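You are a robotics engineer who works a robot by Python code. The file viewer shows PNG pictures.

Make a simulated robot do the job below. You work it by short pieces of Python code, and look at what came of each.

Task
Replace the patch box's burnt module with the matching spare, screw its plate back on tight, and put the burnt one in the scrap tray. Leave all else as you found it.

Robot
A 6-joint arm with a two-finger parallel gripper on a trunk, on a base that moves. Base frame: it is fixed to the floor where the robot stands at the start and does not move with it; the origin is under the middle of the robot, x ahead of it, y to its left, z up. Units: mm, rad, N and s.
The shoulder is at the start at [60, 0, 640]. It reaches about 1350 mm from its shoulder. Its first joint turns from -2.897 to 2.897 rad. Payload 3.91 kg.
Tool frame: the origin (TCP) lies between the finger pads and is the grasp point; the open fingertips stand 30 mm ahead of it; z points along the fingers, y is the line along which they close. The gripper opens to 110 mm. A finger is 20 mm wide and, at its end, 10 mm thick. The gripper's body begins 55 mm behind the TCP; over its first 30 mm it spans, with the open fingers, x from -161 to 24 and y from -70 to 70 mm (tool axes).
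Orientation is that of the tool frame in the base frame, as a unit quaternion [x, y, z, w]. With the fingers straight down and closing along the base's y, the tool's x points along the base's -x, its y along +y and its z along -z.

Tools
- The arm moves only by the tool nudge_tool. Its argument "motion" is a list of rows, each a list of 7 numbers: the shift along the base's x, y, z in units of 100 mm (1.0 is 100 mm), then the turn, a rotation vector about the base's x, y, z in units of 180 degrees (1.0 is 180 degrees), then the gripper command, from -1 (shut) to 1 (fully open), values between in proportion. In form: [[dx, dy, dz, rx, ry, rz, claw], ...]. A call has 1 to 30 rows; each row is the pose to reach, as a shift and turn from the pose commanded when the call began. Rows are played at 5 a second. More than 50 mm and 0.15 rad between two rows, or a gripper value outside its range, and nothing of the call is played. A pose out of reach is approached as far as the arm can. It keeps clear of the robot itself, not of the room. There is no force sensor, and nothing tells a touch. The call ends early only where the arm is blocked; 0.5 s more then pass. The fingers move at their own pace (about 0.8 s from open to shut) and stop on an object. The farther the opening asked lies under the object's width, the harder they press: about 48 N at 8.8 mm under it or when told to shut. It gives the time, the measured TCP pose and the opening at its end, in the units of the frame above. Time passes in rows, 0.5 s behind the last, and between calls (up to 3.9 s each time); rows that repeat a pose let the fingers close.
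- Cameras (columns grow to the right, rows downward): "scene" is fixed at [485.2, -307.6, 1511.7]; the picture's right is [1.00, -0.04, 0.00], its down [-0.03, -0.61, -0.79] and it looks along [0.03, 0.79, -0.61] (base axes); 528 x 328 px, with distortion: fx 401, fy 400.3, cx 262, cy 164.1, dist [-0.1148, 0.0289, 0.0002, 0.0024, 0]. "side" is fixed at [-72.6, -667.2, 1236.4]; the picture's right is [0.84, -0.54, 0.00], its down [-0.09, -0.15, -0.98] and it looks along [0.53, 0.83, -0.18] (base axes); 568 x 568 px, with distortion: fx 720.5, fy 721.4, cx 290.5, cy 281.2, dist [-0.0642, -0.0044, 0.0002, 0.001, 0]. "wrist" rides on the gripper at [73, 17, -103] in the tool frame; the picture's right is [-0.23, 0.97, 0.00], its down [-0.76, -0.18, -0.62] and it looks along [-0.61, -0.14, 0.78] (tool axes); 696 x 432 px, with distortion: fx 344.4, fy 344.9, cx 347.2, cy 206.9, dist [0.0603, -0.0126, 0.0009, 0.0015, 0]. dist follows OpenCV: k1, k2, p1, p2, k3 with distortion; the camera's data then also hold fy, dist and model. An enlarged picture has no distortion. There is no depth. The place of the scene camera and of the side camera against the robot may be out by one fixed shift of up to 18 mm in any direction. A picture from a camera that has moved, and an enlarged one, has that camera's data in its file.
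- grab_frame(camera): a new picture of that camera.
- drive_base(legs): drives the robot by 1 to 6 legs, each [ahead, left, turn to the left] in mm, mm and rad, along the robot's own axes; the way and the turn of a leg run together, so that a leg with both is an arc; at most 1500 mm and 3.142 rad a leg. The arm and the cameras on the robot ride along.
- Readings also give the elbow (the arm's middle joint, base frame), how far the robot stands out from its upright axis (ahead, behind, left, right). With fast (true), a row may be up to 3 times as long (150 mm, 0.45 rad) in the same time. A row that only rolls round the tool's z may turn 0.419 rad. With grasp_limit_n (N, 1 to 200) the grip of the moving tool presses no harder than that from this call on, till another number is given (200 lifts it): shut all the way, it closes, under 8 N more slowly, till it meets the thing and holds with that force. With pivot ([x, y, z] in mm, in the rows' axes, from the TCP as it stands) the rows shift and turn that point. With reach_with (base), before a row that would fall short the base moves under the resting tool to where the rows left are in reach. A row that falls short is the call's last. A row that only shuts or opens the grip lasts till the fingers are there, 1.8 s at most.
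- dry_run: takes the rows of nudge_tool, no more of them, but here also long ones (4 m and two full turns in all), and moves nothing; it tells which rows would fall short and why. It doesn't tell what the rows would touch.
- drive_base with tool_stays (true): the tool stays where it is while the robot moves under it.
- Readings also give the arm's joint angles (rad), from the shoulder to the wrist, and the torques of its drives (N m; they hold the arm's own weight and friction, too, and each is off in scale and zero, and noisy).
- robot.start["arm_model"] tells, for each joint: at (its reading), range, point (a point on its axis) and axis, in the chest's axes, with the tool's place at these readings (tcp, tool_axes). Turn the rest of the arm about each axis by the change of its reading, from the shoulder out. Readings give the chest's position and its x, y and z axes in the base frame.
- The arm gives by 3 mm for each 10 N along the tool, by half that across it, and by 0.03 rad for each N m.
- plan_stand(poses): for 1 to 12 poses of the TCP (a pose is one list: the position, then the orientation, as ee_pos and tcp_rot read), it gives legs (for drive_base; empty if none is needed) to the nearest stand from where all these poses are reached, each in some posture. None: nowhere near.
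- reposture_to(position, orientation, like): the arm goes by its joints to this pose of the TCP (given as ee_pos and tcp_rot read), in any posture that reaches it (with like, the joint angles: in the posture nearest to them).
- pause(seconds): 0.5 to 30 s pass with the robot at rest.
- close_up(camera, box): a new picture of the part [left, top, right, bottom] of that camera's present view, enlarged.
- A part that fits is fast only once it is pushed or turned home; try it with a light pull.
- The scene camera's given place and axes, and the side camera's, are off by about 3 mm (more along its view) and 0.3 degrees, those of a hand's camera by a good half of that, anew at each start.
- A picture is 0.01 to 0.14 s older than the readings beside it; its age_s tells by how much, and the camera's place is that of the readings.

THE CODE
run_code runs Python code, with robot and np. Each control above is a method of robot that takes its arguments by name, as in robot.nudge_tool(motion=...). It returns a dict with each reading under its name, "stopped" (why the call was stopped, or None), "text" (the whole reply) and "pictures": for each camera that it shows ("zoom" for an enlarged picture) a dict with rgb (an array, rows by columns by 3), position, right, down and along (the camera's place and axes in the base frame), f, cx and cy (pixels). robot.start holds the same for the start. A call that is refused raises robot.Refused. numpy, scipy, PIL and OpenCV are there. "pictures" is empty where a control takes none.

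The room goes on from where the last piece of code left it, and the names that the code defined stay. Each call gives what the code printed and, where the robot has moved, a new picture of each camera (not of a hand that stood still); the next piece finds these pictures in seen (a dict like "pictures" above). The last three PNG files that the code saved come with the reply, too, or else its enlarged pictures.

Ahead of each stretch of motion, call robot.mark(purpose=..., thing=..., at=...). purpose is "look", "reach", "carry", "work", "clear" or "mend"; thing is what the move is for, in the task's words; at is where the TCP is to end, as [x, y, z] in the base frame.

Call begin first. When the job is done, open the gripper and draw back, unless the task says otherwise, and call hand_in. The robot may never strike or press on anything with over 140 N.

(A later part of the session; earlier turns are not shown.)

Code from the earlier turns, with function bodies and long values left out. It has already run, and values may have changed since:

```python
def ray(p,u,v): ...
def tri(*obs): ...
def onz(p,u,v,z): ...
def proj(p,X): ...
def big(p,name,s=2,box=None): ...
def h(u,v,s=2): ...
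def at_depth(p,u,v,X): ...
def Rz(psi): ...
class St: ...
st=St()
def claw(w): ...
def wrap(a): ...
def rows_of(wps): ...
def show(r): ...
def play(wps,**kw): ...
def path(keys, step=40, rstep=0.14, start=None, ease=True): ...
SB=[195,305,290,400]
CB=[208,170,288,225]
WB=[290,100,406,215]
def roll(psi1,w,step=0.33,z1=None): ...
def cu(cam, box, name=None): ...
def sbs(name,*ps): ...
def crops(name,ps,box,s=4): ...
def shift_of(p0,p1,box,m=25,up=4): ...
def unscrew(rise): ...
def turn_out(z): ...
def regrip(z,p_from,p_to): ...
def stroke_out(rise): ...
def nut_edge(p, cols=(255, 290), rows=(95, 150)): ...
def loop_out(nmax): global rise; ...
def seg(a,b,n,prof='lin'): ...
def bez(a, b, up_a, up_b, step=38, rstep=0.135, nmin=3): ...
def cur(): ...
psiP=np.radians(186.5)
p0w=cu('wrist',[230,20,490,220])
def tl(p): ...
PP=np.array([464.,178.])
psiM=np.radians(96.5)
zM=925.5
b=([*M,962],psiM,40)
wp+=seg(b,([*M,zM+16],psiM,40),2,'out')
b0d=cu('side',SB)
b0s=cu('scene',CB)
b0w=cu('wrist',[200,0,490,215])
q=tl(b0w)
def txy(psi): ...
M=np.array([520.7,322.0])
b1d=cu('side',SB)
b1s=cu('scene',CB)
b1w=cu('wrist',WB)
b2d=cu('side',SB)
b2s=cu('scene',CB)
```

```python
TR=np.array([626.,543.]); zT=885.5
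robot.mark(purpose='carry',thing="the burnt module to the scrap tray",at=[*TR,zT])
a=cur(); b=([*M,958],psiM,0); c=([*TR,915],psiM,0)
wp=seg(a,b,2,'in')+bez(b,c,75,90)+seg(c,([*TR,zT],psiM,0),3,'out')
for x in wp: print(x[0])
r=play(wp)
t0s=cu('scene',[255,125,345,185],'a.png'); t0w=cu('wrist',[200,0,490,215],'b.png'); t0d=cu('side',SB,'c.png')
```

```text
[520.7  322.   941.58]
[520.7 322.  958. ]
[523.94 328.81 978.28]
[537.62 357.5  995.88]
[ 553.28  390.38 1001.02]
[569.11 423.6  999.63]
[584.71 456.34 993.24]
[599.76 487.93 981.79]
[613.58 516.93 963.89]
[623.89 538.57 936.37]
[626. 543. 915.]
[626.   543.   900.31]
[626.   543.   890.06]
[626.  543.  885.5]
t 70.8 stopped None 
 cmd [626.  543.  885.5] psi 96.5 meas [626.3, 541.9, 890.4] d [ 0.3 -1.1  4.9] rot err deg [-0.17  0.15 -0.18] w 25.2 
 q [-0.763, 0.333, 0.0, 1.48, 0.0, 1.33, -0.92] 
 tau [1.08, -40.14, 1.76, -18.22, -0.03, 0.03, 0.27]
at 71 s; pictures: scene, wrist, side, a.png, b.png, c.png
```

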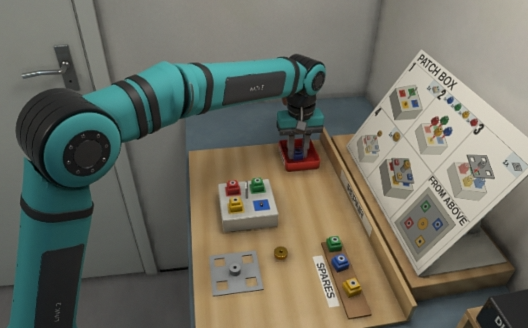

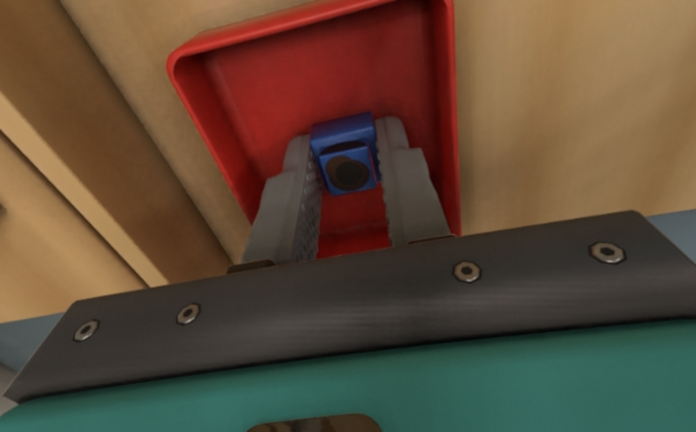

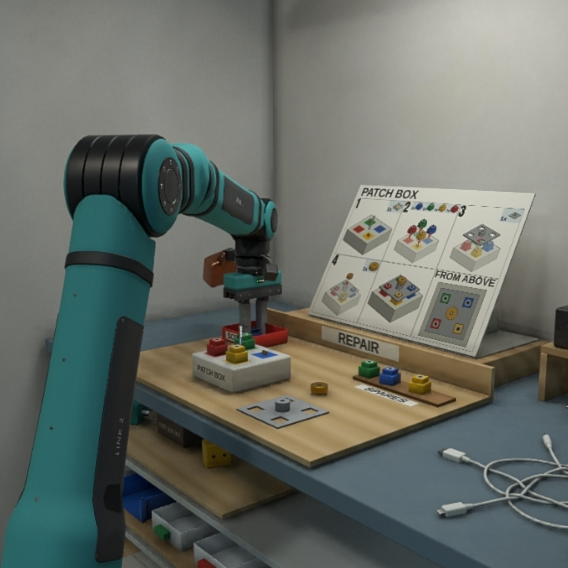

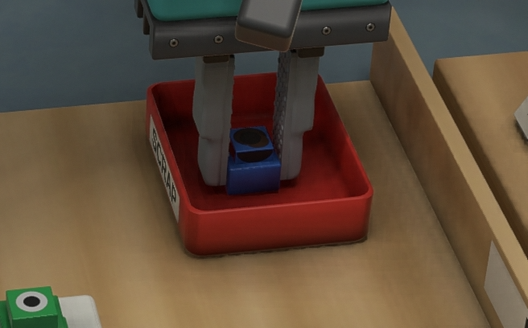

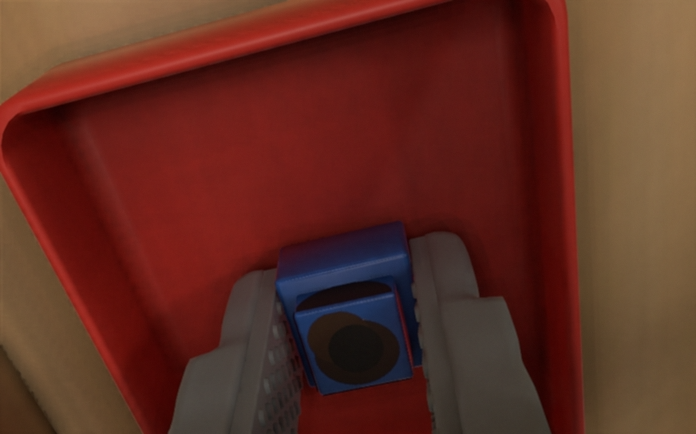

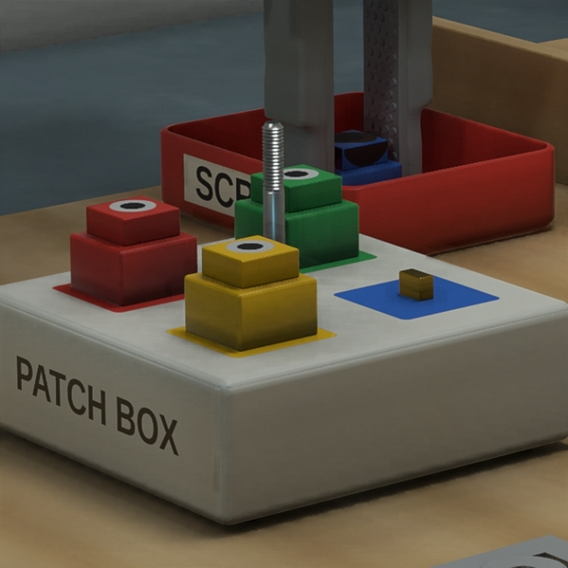

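```python
print('module top',tri((t0s,251,137),(t0d,361,135)))
print('tray bottom corner',tri((t0s,366,240),(t0d,553,226)))
t1s=cu('scene',CB); big(t1s,'a.png')
sp_s=cu('scene',[296,232,384,287]); big(sp_s,'b.png')
sp_d=cu('side',[345,330,440,425]); big(sp_d,'c.png',3,(130,200,410,420))
```

```text
module top (array([615.96, 537.53, 897.41]), [1.73, 1.73])
tray bottom corner (array([666.58, 495.87, 867.27]), [0.04, 0.04])
at 71 s; pictures: a.png, b.png, c.png
```

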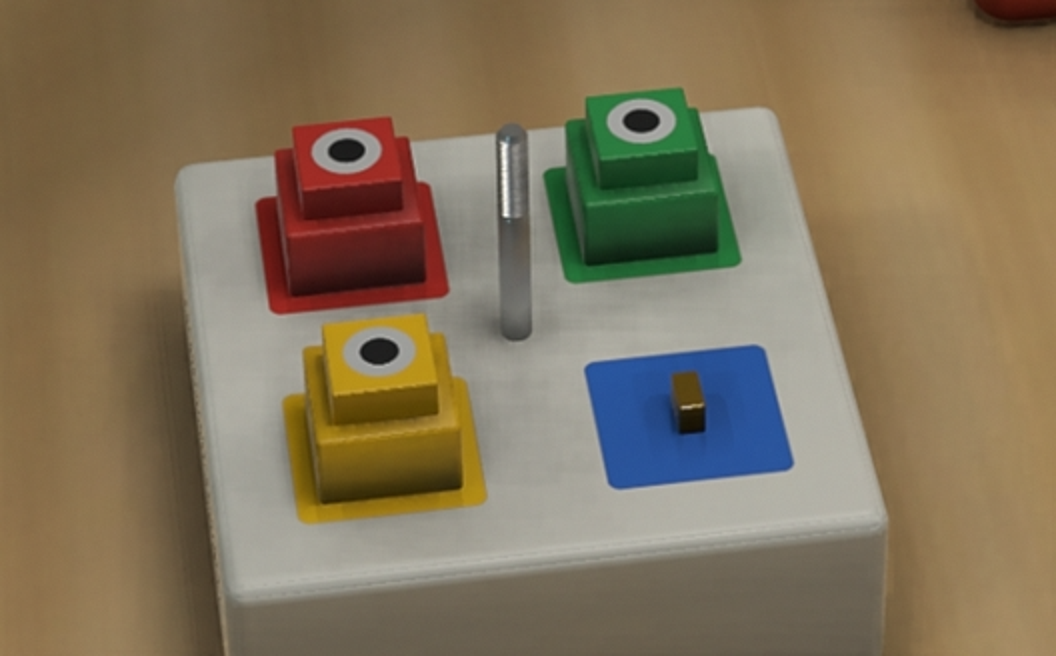

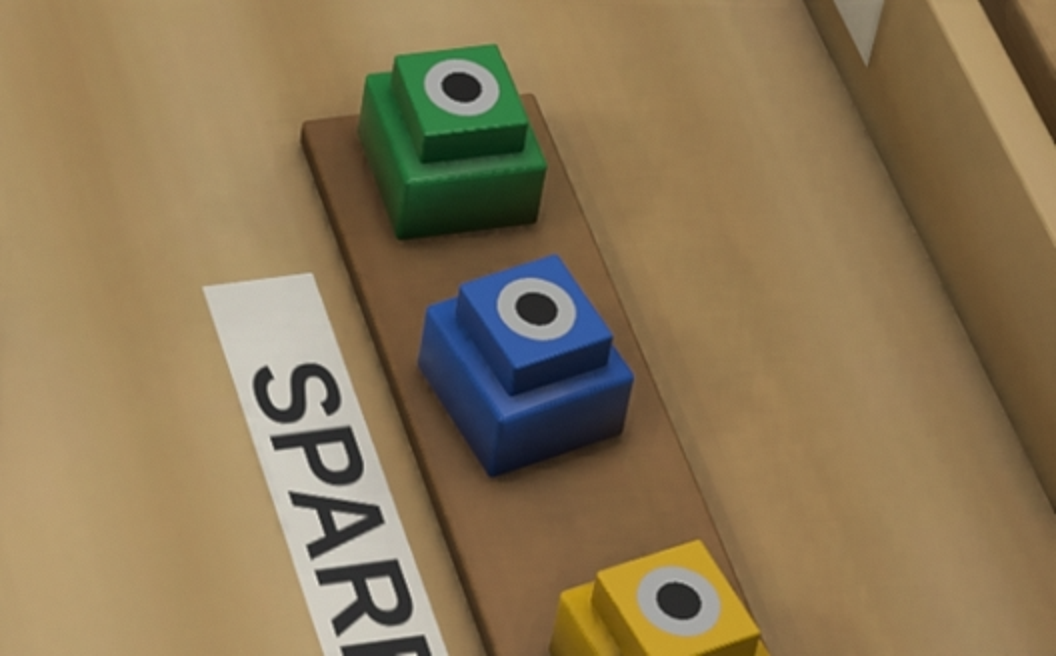

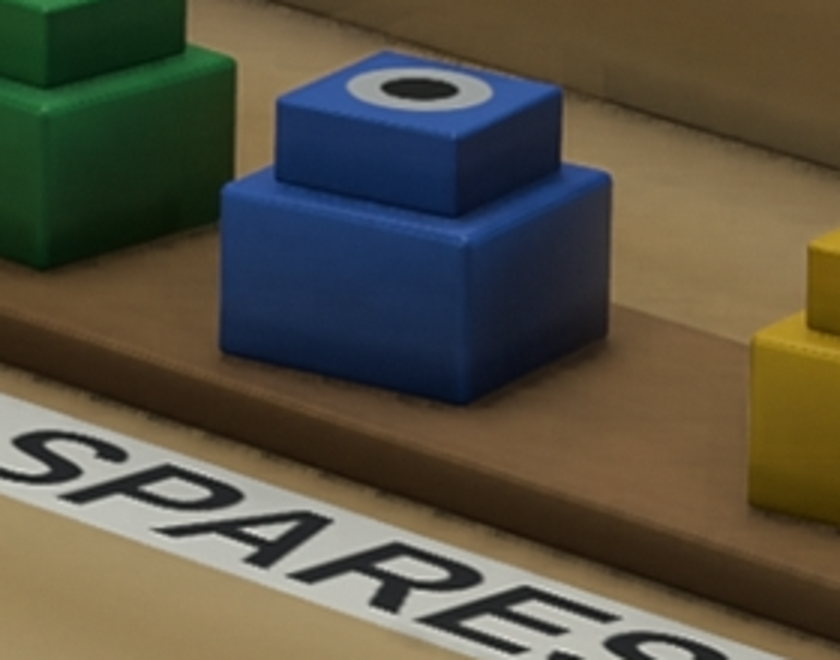

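```python
print('peg top',[onz(t1s,*h(*uv),915.3) for uv in [(671,374),(698,372),(705,403),(677,406)]])
print('peg',tri((t1s,*h(688,389)),(t0d,416,273)))
c4=np.array([onz(sp_s,*h(*uv),897.9) for uv in [(461,284),(557,254),(612,335),(515,367)]])
ed=np.roll(c4,-1,0)-c4; print(c4.mean(0),np.linalg.norm(ed,axis=1),np.degrees(np.arctan2(ed[:,1],ed[:,0]))%90)
Sb,e=tri((sp_s,*h(536,309)),(sp_d,130+(419+.5)/3-.5,200+(89+.5)/3-.5)); print(Sb,e)
yawS=np.mean(np.degrees(np.arctan2(ed[:,1],ed[:,0]))%90)
psiS=np.radians(90+yawS)
SP=Sb[:2]+(M-np.array([511.0,322.6])); zS=zM-(933.3-897.9)-1.0
print(SP,zS,yawS)
r=play([(np.array([*TR,zT-2.5]),psiM,0),(np.array([*TR,zT-4.5]),psiM,0)])
robot.mark(purpose='clear',thing="the burnt module",at=[*TR,925])
a=(st.p.copy(),psiM,40); b=([*TR,925],psiM,40)
r=play([a]+seg(a,b,3,'in'))
t2s=cu('scene',[255,125,345,185],'a.png')
robot.mark(purpose='reach',thing="the blue spare",at=[*SP,zS])
c=([*SP,zS+38],psiS,42)
wp=bez(cur(),c,50,55,step=44)+seg(c,([*SP,zS+16],psiS,42),2,'out')
r=play(wp)
s0w=cu('wrist',[200,0,490,215]); big(s0w,'b.png')
```

```text
peg top [array([507.72, 328.34, 915.3 ]), array([512.67, 328.67, 915.3 ]), array([513.59, 320.42, 915.3 ]), array([508.48, 319.85, 915.3 ])]
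peg (array([511.06, 322.93, 915.78]), [0.7, 0.7])
[658.74 179.61 897.9 ] [18.25 18.14 18.3  18.32] [17.94 18.18 18.52 18.05]
[659.13 179.28 897.69] [0.64, 0.64]
[668.83 178.68] 889.1 18.17511542578821
t 71.5 stopped None 
 cmd [626. 543. 881.] psi 96.5 meas [626.2, 541.8, 890.3] d [ 0.2 -1.2  9.3] rot err deg [-0.09  0.08 -0.18] w 25.2 
 q [-0.764, 0.333, 0.0, 1.48, 0.0, 1.328, -0.918] 
 tau [0.86, -32.6, 2.13, -13.16, 0.02, 0.06, 0.26]
t 73.1 stopped None 
 cmd [626. 543. 925.] psi 96.5 meas [625.8, 541.6, 926.0] d [-0.2 -1.4  1. ] rot err deg [-0.17  0.15 -0.18] w 40.1 
 q [-0.764, 0.325, 0.0, 1.426, 0.0, 1.393, -0.918] 
 tau [1.09, -43.86, 1.91, -21.26, 0.09, 0.01, 0.3]
t 75.9 stopped None 
 cmd [668.83 178.68 905.1 ] psi 108.2 meas [668.5, 178.0, 906.1] d [-0.33 -0.68  1.  ] rot err deg [-0.41  0.02  0.06] w 41.1 
 q [-0.284, 0.079, 0.0, 1.782, -0.005, 1.279, -1.604] 
 tau [0.27, -29.69, 1.49, -20.88, 0.02, -0.02, 0.24]
at 76 s; pictures: scene, wrist, side, a.png, b.png
```

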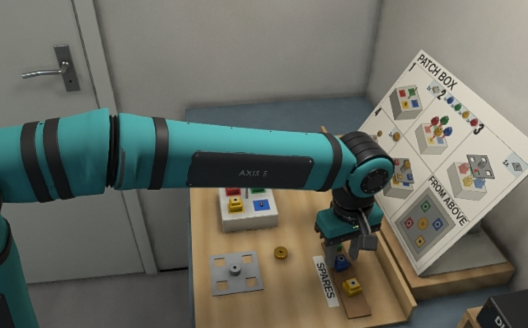

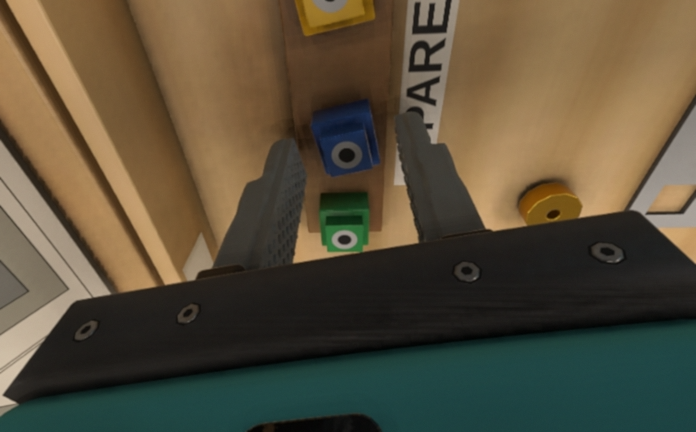

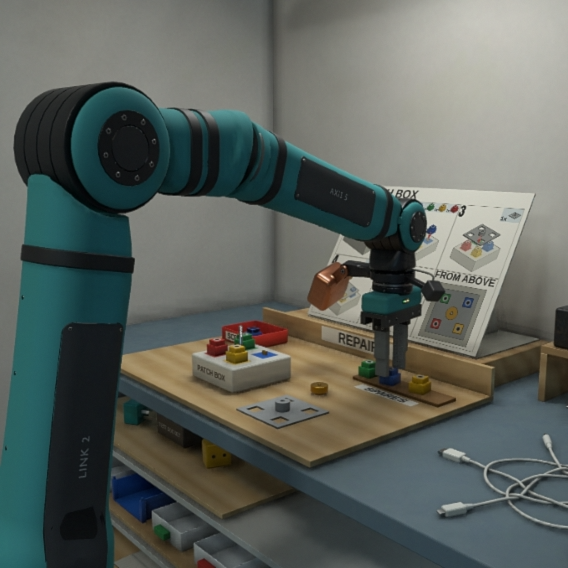

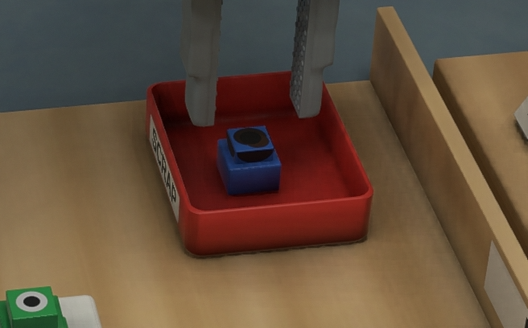

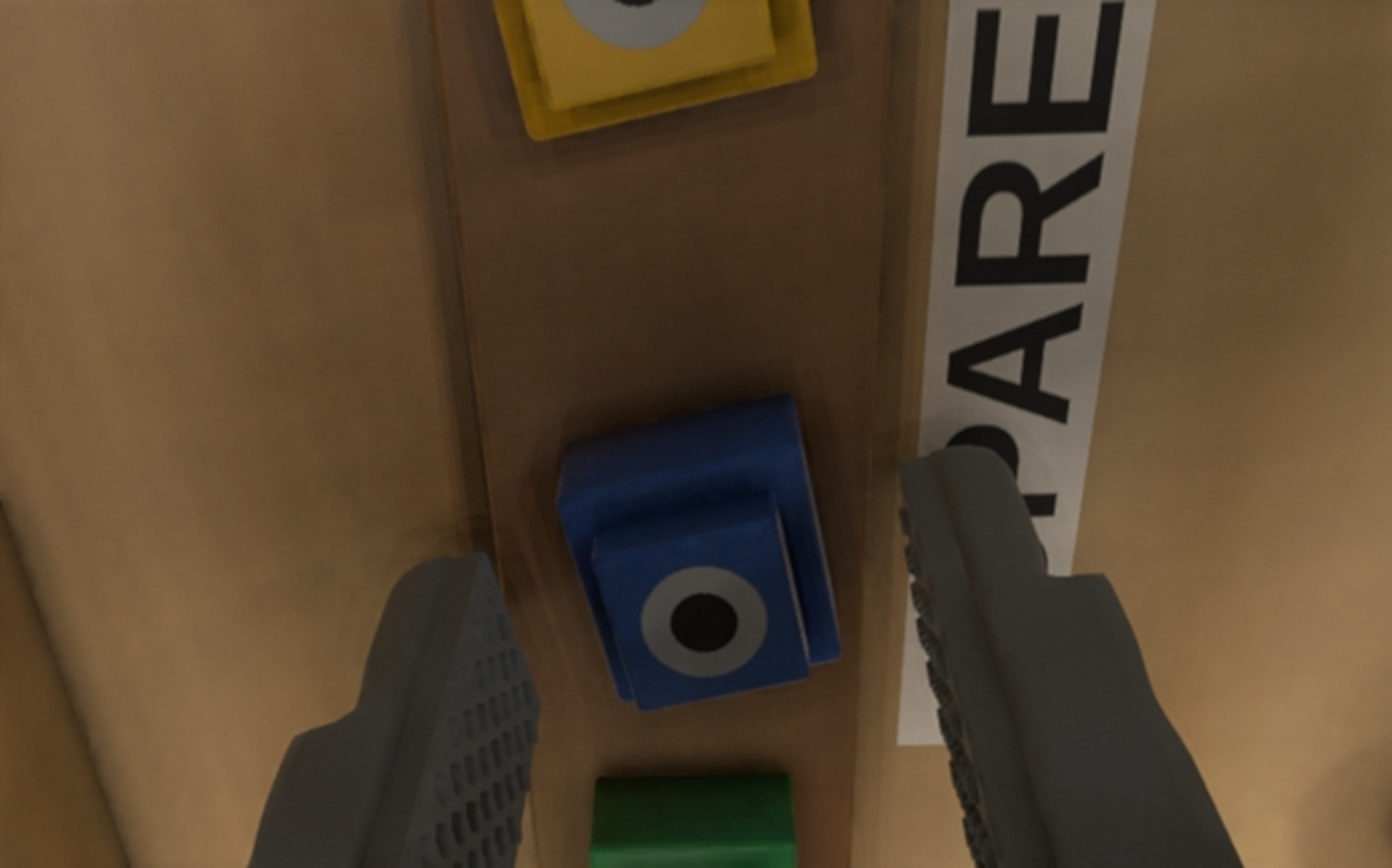

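```python
q=tl(s0w)
for zt in (24.0,25.0,26.0):
    c4=np.array([onz(q,*h(*uv),zt) for uv in [(593,557),(775,514),(808,677),(642,711)]])
    ed=np.roll(c4,-1,0)-c4
    print(zt,c4.mean(0),np.linalg.norm(ed,axis=1),(np.degrees(np.arctan2(ed[:,1],ed[:,0]))+45)%90-45,onz(q,*h(704,622),zt))
    print('base corners',onz(q,*h(566,446),zt+24),onz(q,*h(792,393),zt+24))
print('burnt in hand',onz(tl(b1w),350,276,11.5))
```

```text
24.0 [ 1.22  0.28 24.  ] [18.54 19.08 18.16 18.81] [-1.23  0.95 -0.43 -0.18] [ 0.78  0.13 24.  ]
base corners [ 12.77 -12.95  48.  ] [12.95 12.88 48.  ]
25.0 [ 0.66  0.15 25.  ] [18.69 19.23 18.31 18.96] [-1.23  0.95 -0.43 -0.18] [ 0.22 -0.   25.  ]
base corners [ 12.37 -13.15  49.  ] [12.55 12.85 49.  ]
26.0 [ 0.1   0.02 26.  ] [18.83 19.38 18.45 19.11] [-1.23  0.95 -0.43 -0.18] [-0.34 -0.14 26.  ]
base corners [ 11.98 -13.35  50.  ] [12.16 12.83 50.  ]
burnt in hand [-0.42  0.58 11.5 ]
at 76 s; pictures: none, as the robot has not moved
```

```python
SP2=SP+np.array([0.4,0.1]); zS2=zS+1.0
r=play(seg(cur(),([*SP2,zS2],psiS,36),3,'out')+[(np.array([*SP2,zS2]),psiS,0)])
s1w=cu('wrist',WB)
robot.mark(purpose='carry',thing="the blue spare",at=[*M,zM+10])
a=cur(); b=([*SP2,zS2+36],psiS,0); c=([*M,zM+38],psiM,0); d=([*M,zM+10],psiM,0)
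wp=seg(a,b,3,'in')+bez(b,c,70,40)+seg(c,d,3,'out')
for x in wp: print(x[0])
r=play(wp)
i0d=cu('side',SB); i0s=cu('scene',CB); i0w=cu('wrist',WB); i0W=cu('wrist',[200,0,490,215])
sbs('a.png',b2d,i0d); sbs('b.png',b2s,i0s); sbs('c.png',b1w,i0w)
```

```text
t 77.3 stopped None 
 cmd [669.23 178.78 890.1 ] psi 108.2 meas [668.2, 175.9, 891.9] d [-1.03 -2.88  1.8 ] rot err deg [0.13 0.19 0.06] w 25.1 
 q [-0.281, 0.084, 0.0, 1.805, 0.003, 1.253, -1.609] 
 tau [0.96, -28.61, 1.88, -20.46, 0.12, 0.24, 0.17]
[669.23 178.78 896.31]
[669.23 178.78 908.92]
[669.23 178.78 926.1 ]
[665.14 182.72 945.08]
[646.92 200.29 966.45]
[624.46 221.95 978.41]
[600.85 244.72 985.05]
[576.83 267.87 987.7 ]
[552.77 291.08 986.29]
[529.51 313.51 978.1 ]
[520.7 322.  963.5]
[520.7  322.   949.55]
[520.7  322.   939.83]
[520.7 322.  935.5]
t 80.6 stopped None 
 cmd [520.7 322.  935.5] psi 96.5 meas [520.7, 319.0, 938.9] d [ 0.  -3.   3.4] rot err deg [-0.02  0.32 -0.01] w 25.0 
 q [-0.606, -0.051, 0.0, 1.868, 0.003, 1.323, -1.08] 
 tau [0.55, -22.59, 1.91, -21.01, 0.09, -0.11, 0.16]
at 81 s; pictures: scene, wrist, side, a.png, b.png, c.png
```

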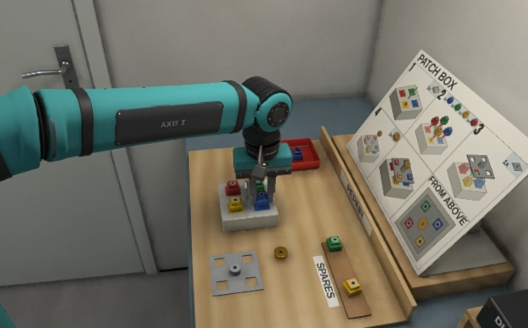

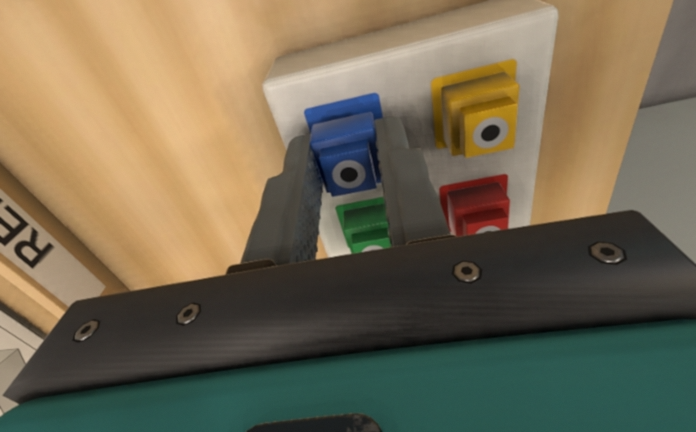

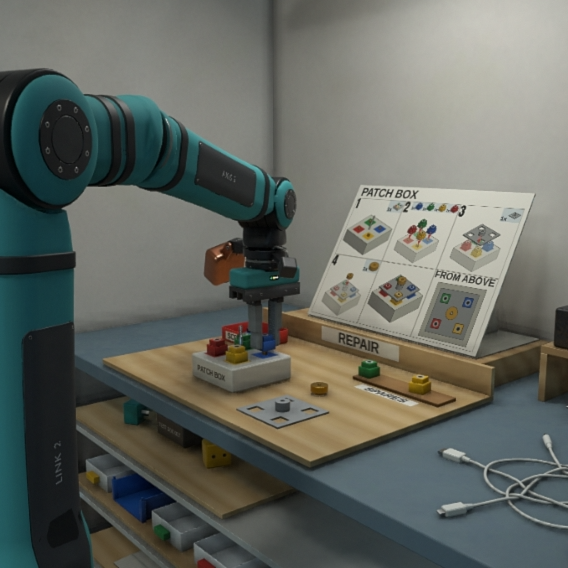

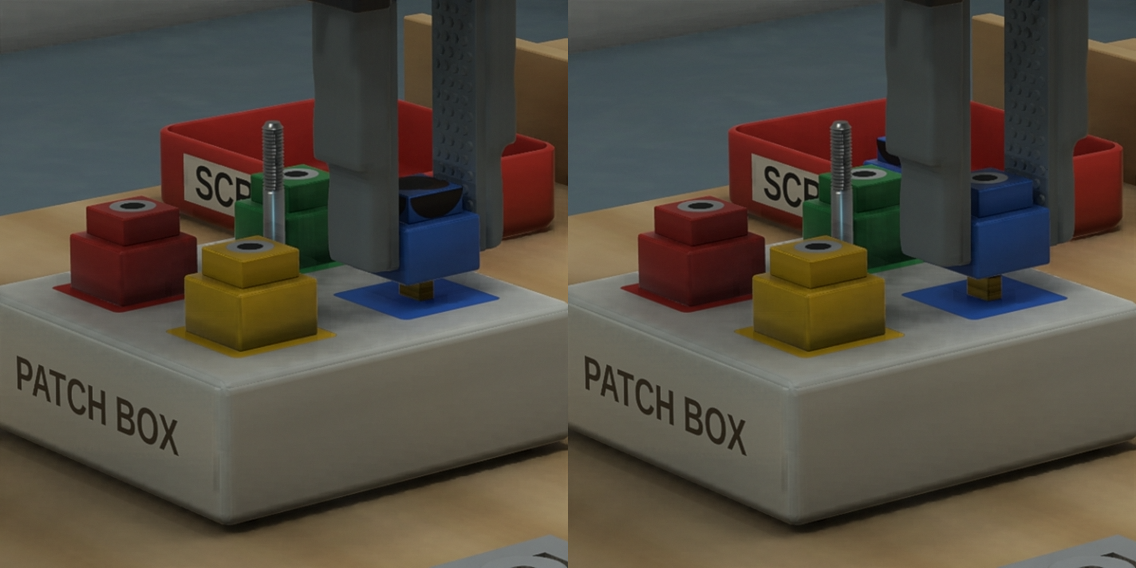

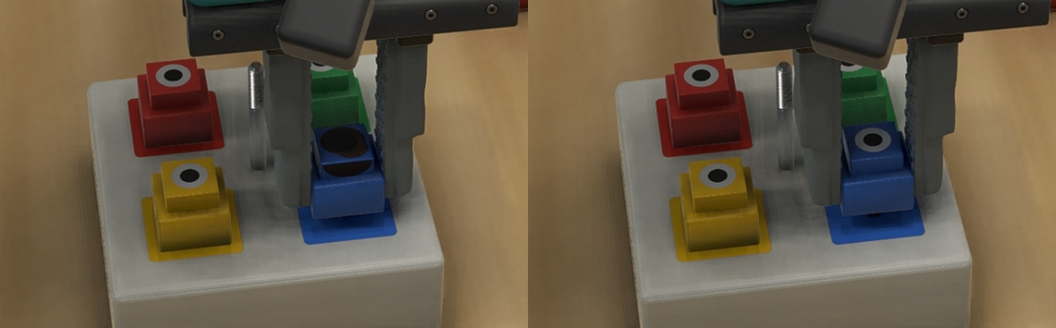

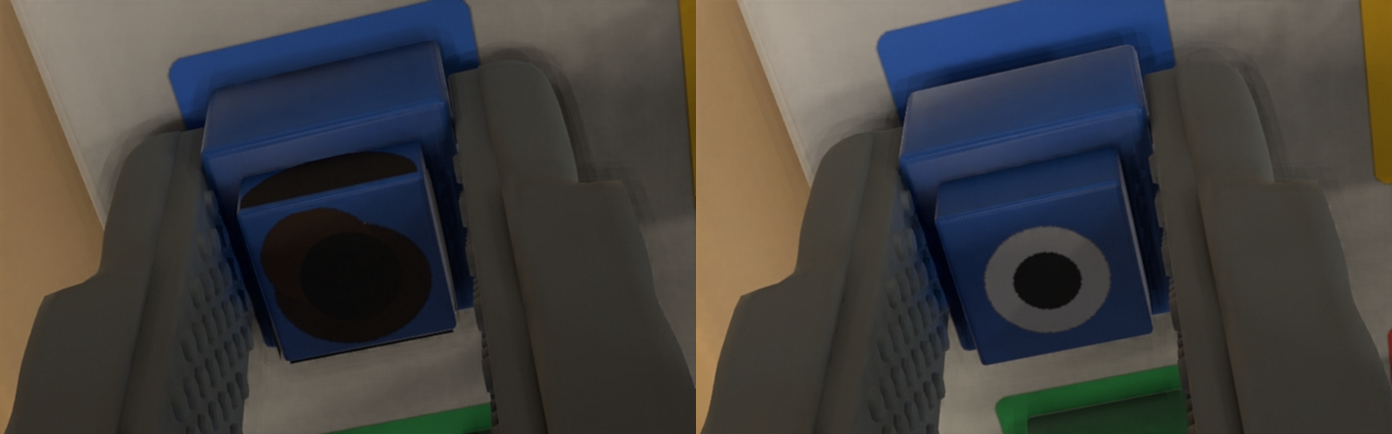

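```python
def disp(pd0,pd1,bd,ps0,ps1,bs,m=45):
    sd=shift_of(pd0,pd1,bd,m=m); ss=shift_of(ps0,ps1,bs,m=m)
    cd=np.array([(bd[0]+bd[2])/2,(bd[1]+bd[3])/2]); cs=np.array([(bs[0]+bs[2])/2,(bs[1]+bs[3])/2])
    X0,_=tri((pd0,*cd),(ps0,*cs)); X1,e=tri((pd1,*(cd+sd[:2])),(ps1,*(cs+ss[:2])))
    return X1-X0,sd,ss
print('vs burnt lifted',disp(b2d,i0d,(402,222,478,274),b2s,i0s,(314,184,384,214),m=12))
print('burnt lifted vs seated',disp(b1d,b2d,(402,252,478,298),b1s,b2s,(314,198,384,226),m=40))
crops('a.png',[b1d,b2d,i0d],(380,160,510,330),4)
crops('b.png',[b1s,b2s,i0s],(290,115,410,255),4)
```

```text
vs burnt lifted (array([ 0.54, -0.63,  1.86]), (3.0, -6.25, 0.963), (1.5, -2.75, 0.923))
burnt lifted vs seated (array([-0.35, -0.23,  8.2 ]), (-0.75, -28.5, 0.843), (-1.0, -16.25, 0.791))
at 81 s; pictures: a.png, b.png
```

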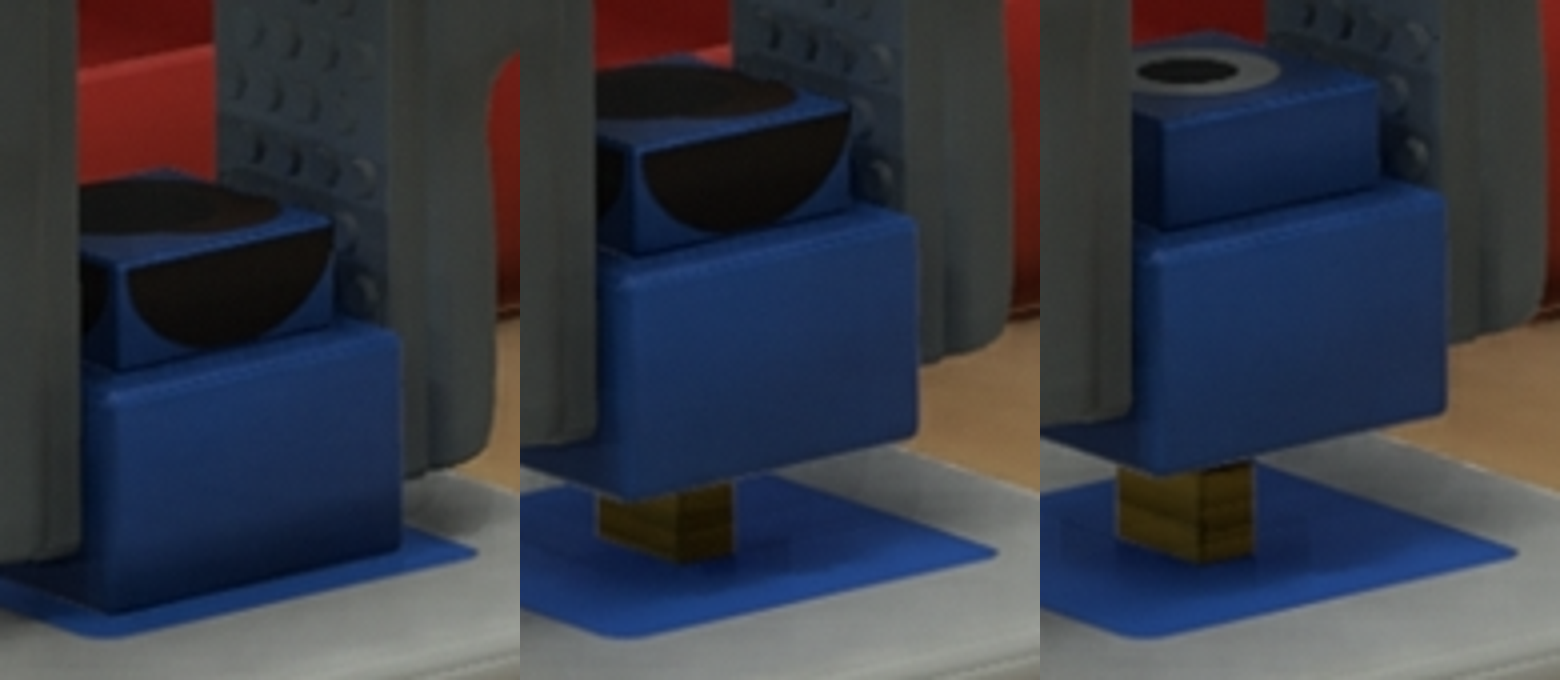

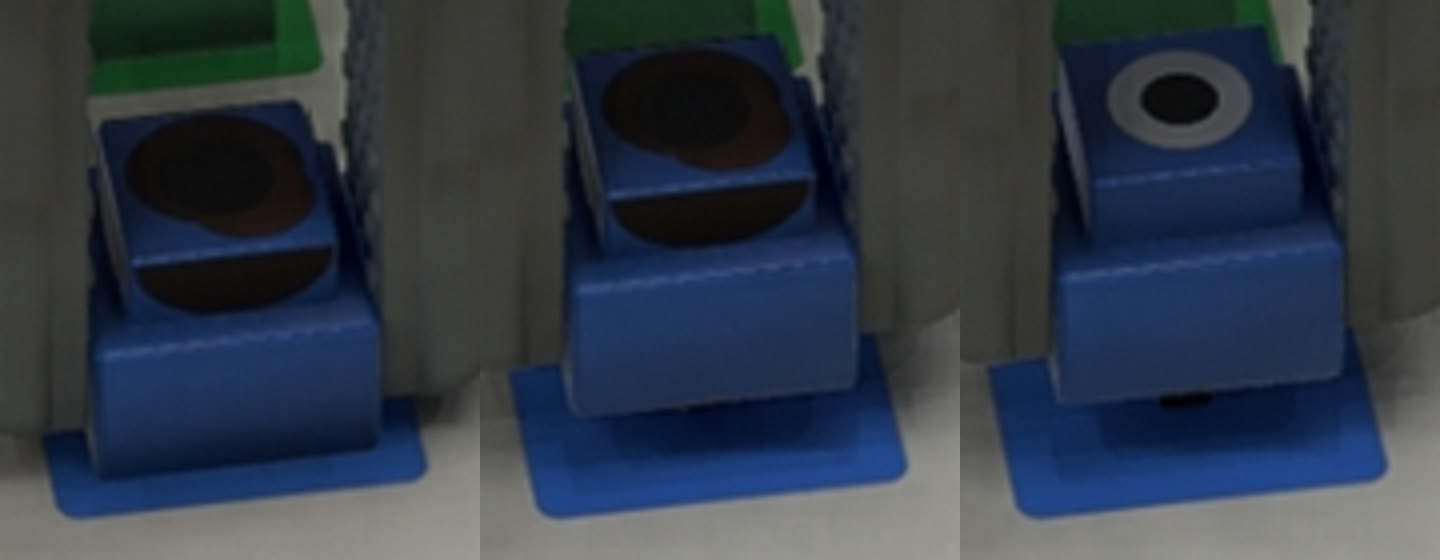

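```python
M2=M+np.array([-0.2,0.8])
robot.mark(purpose='work',thing="the blue spare (push onto the peg)",at=[*M2,zM-4])
r=play([(np.array([*M2,zM+z]),psiM,0) for z in (8.5,7,5.5,4,2.2,0.5)])
i1d=cu('side',SB); i1s=cu('scene',CB)
print(disp(i0d,i1d,(404,216,480,268),i0s,i1s,(315,181,385,211),m=45))
crops('a.png',[b1d,i0d,i1d],(380,160,510,330),4)
crops('b.png',[b1s,i0s,i1s],(290,115,410,255),4)
```

```text
t 82.1 stopped None 
 cmd [520.5 322.8 926. ] psi 96.5 meas [520.6, 321.0, 931.6] d [ 0.1 -1.8  5.6] rot err deg [-0.01  0.16 -0.01] w 25.0 
 q [-0.609, -0.047, 0.0, 1.878, 0.0, 1.311, -1.077] 
 tau [-0.77, -17.21, 2.02, -17.21, 0.86, -0.45, 0.22]
(array([-0.11,  0.51, -6.43]), (-1.0, 22.5, 0.726), (-0.5, 12.0, 0.793))
at 82 s; pictures: scene, wrist, side, a.png, b.png
```

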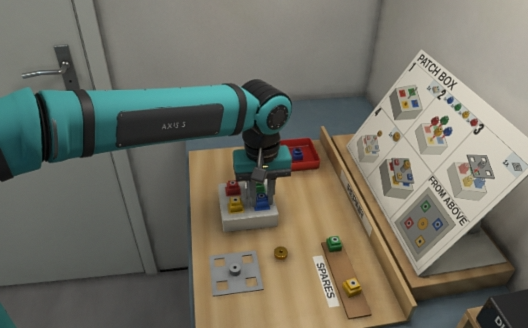

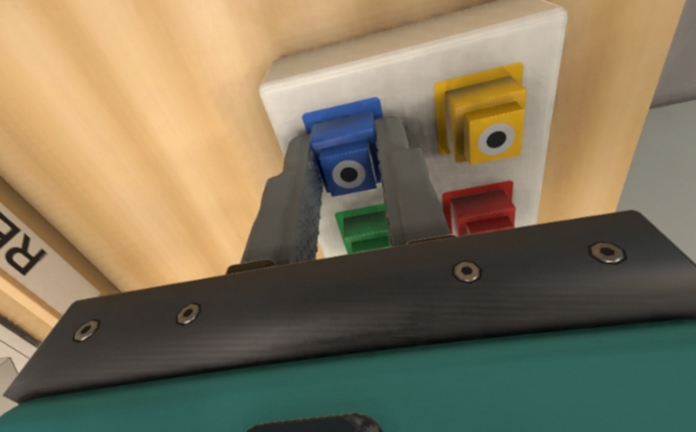

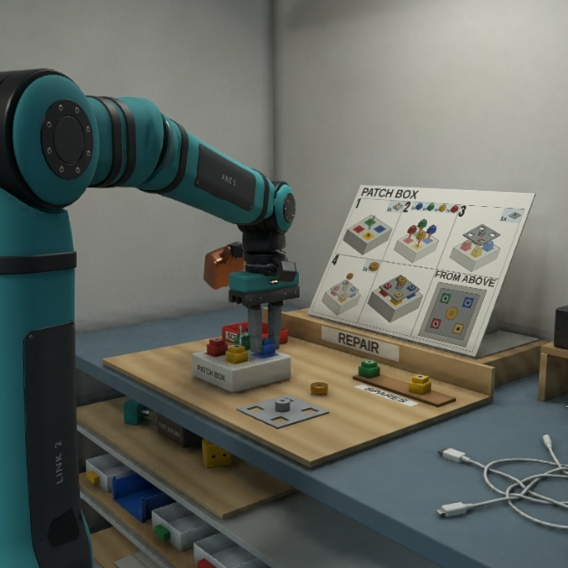

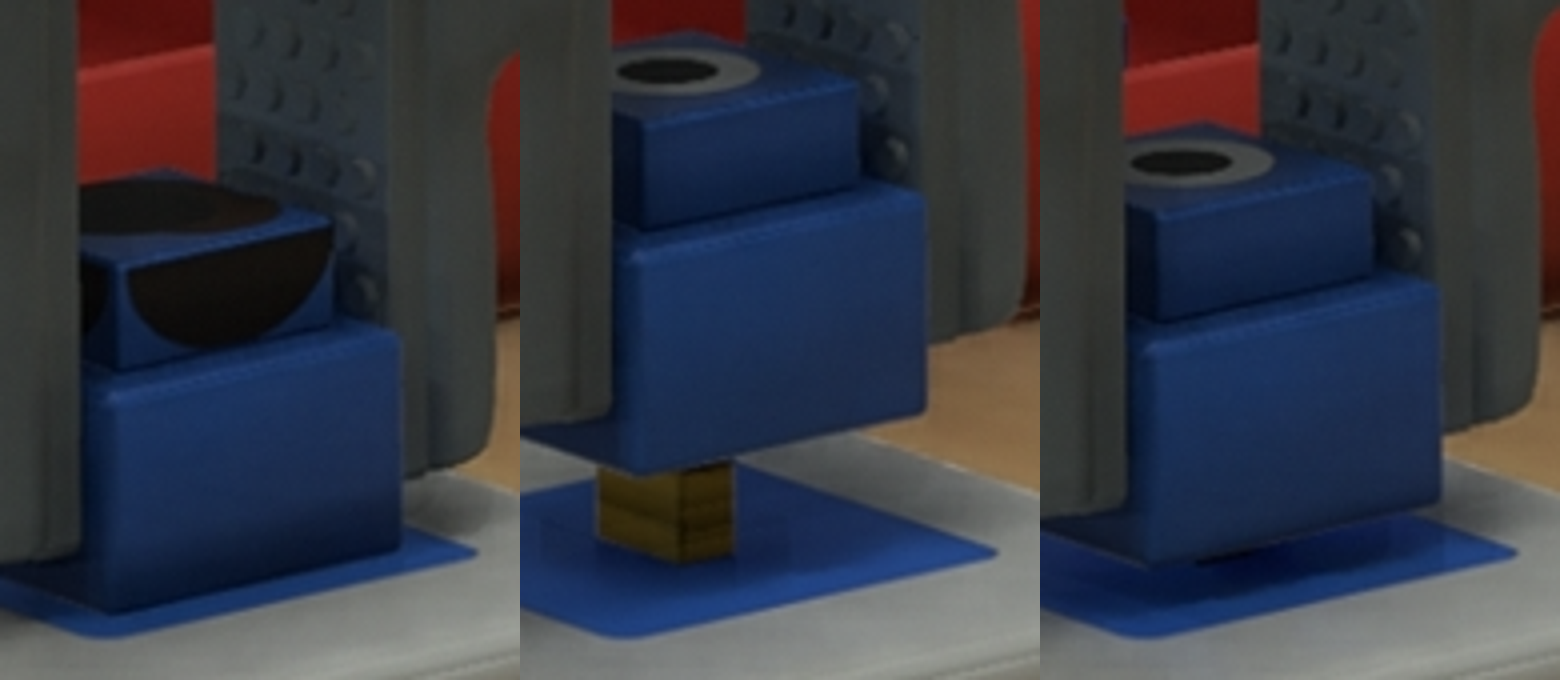

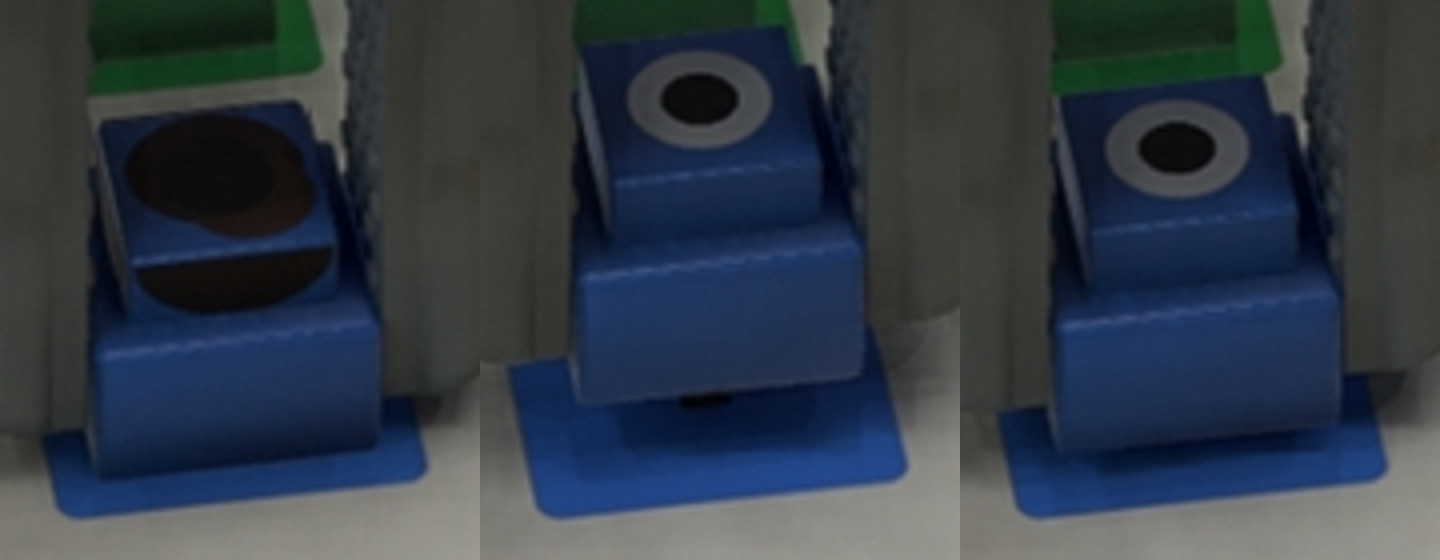

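```python
r=play([(np.array([*M2,zM+z]),psiM,0) for z in (-1.5,-3.5,-5)])
i2d=cu('side',SB); i2s=cu('scene',CB)
print(disp(b1d,i2d,(402,252,478,298),b1s,i2s,(314,198,384,226),m=25))
crops('a.png',[b1d,i1d,i2d],(380,160,510,330),4)
crops('b.png',[b1s,i1s,i2s],(290,115,410,255),4)
```

```text
t 83.0 stopped None 
 cmd [520.5 322.8 920.5] psi 96.5 meas [519.7, 321.5, 928.1] d [-0.8 -1.3  7.6] rot err deg [-0.   -0.   -0.01] w 25.0 
 q [-0.611, -0.047, 0.0, 1.883, -0.003, 1.302, -1.073] 
 tau [-2.27, -15.95, 2.05, -13.82, 1.06, 0.23, 0.22]
(array([0., 0., 0.]), (0.0, 0.0, 0.983), (0.0, 0.0, 0.979))
at 83 s; pictures: scene, wrist, side, a.png, b.png
```

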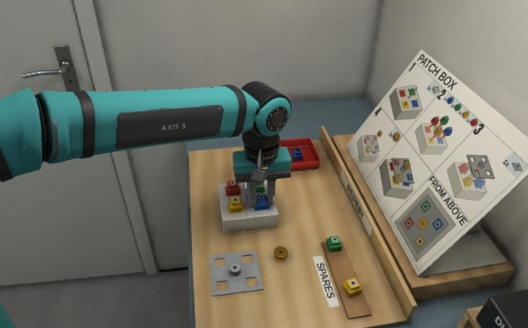

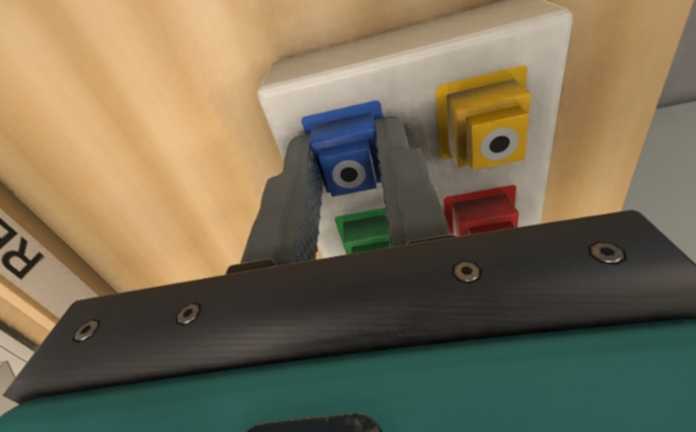

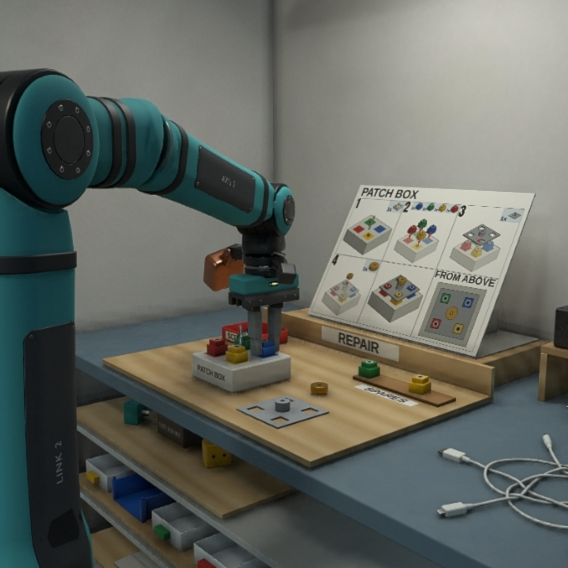

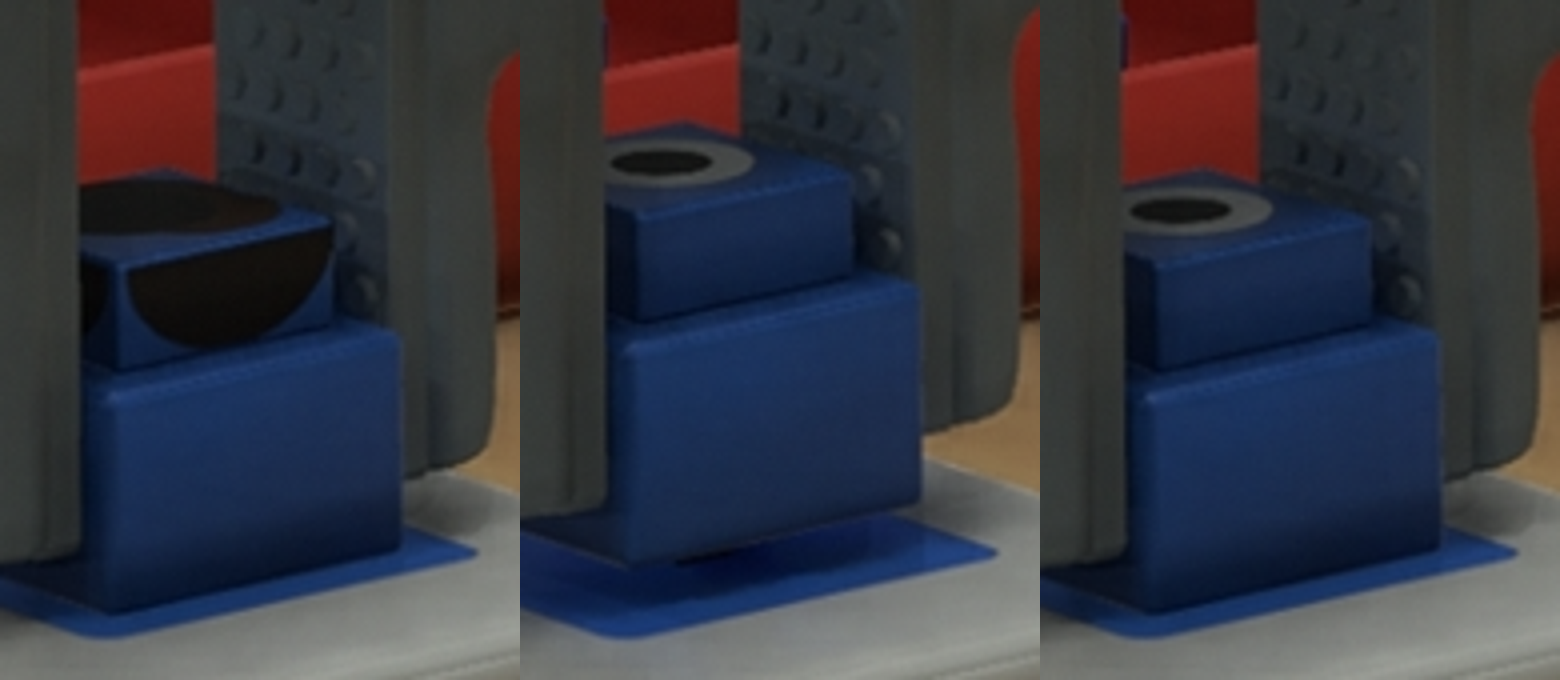

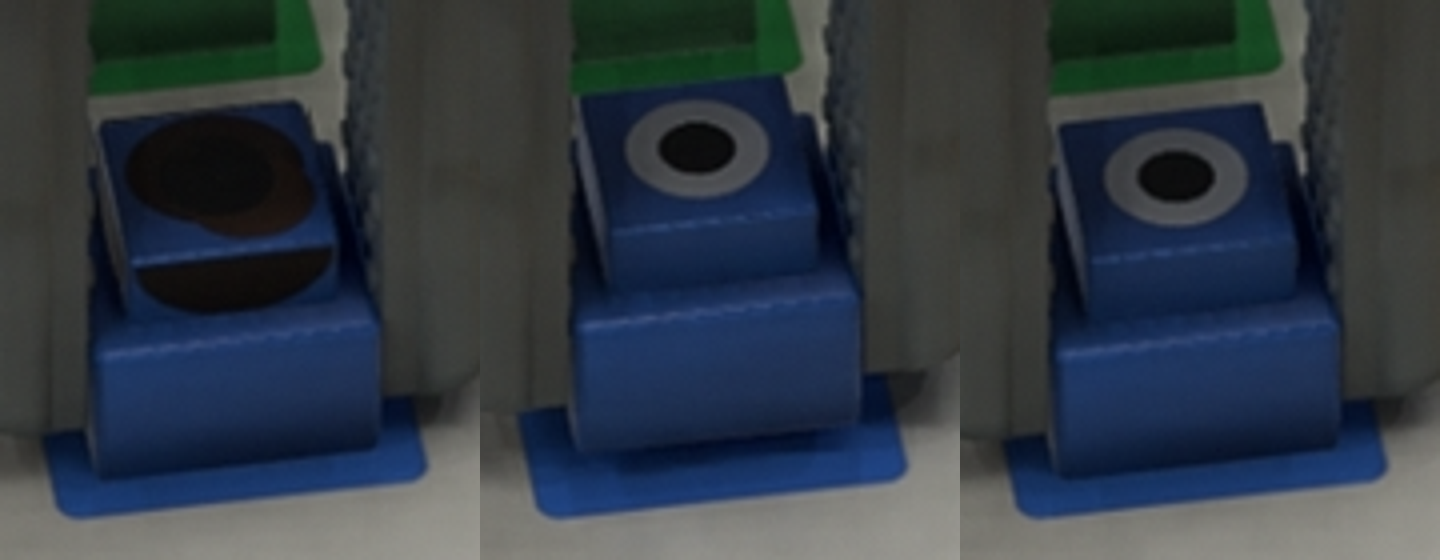

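```python
robot.mark(purpose='clear',thing="the blue spare",at=[*M2,958])
a=(np.array([*M2,zM+0.5]),psiM,38); b=([*M2,958],psiM,38)
r=play([(a[0],psiM,0),a]+seg(a,b,3,'in'))
i3d=cu('side',SB); i3s=cu('scene',CB)
print(disp(b0d,i3d,(402,252,478,298),b0s,i3s,(314,198,384,226),m=25), shift_of(b0d,i3d,(26,350,190,460),m=12))
zP2=882.3
robot.mark(purpose='reach',thing="the patch box's plate",at=[*PP,zP2])
c=([*PP,906],psiP,36)
wp=bez(cur(),c,70,125)+seg(c,([*PP,zP2],psiP,36),3,'out')
r=play(wp)
q2w=cu('wrist',[230,20,490,220]); q2d=cu('side',[240,360,335,455])
sbs('a.png',i3d,q2d); sbs('b.png',p0w,q2w)
```

```text
t 84.8 stopped None 
 cmd [520.5 322.8 958. ] psi 96.5 meas [519.9, 321.3, 959.3] d [-0.6 -1.5  1.3] rot err deg [-0.09  0.08 -0.01] w 38.1 
 q [-0.613, -0.056, 0.0, 1.834, -0.003, 1.361, -1.072] 
 tau [0.94, -21.9, 1.68, -21.33, -0.05, -0.02, 0.26]
(array([-0.2 , -0.09,  0.11]), (-0.5, -0.25, 0.977), (-0.5, 0.0, 0.985)) (-0.25, 0.0, 0.997)
t 88.3 stopped None 
 cmd [464.  178.  882.3] psi 186.5 meas [462.5, 176.7, 885.4] d [-1.5 -1.3  3.1] rot err deg [ 0.11  0.01 -0.08] w 36.6 
 q [-0.414, -0.237, 0.0, 2.14, 0.002, 1.236, -2.84] 
 tau [0.69, -9.2, 2.0, -20.4, -0.05, 0.2, 0.22]
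at 88 s; pictures: scene, wrist, side, a.png, b.png
```

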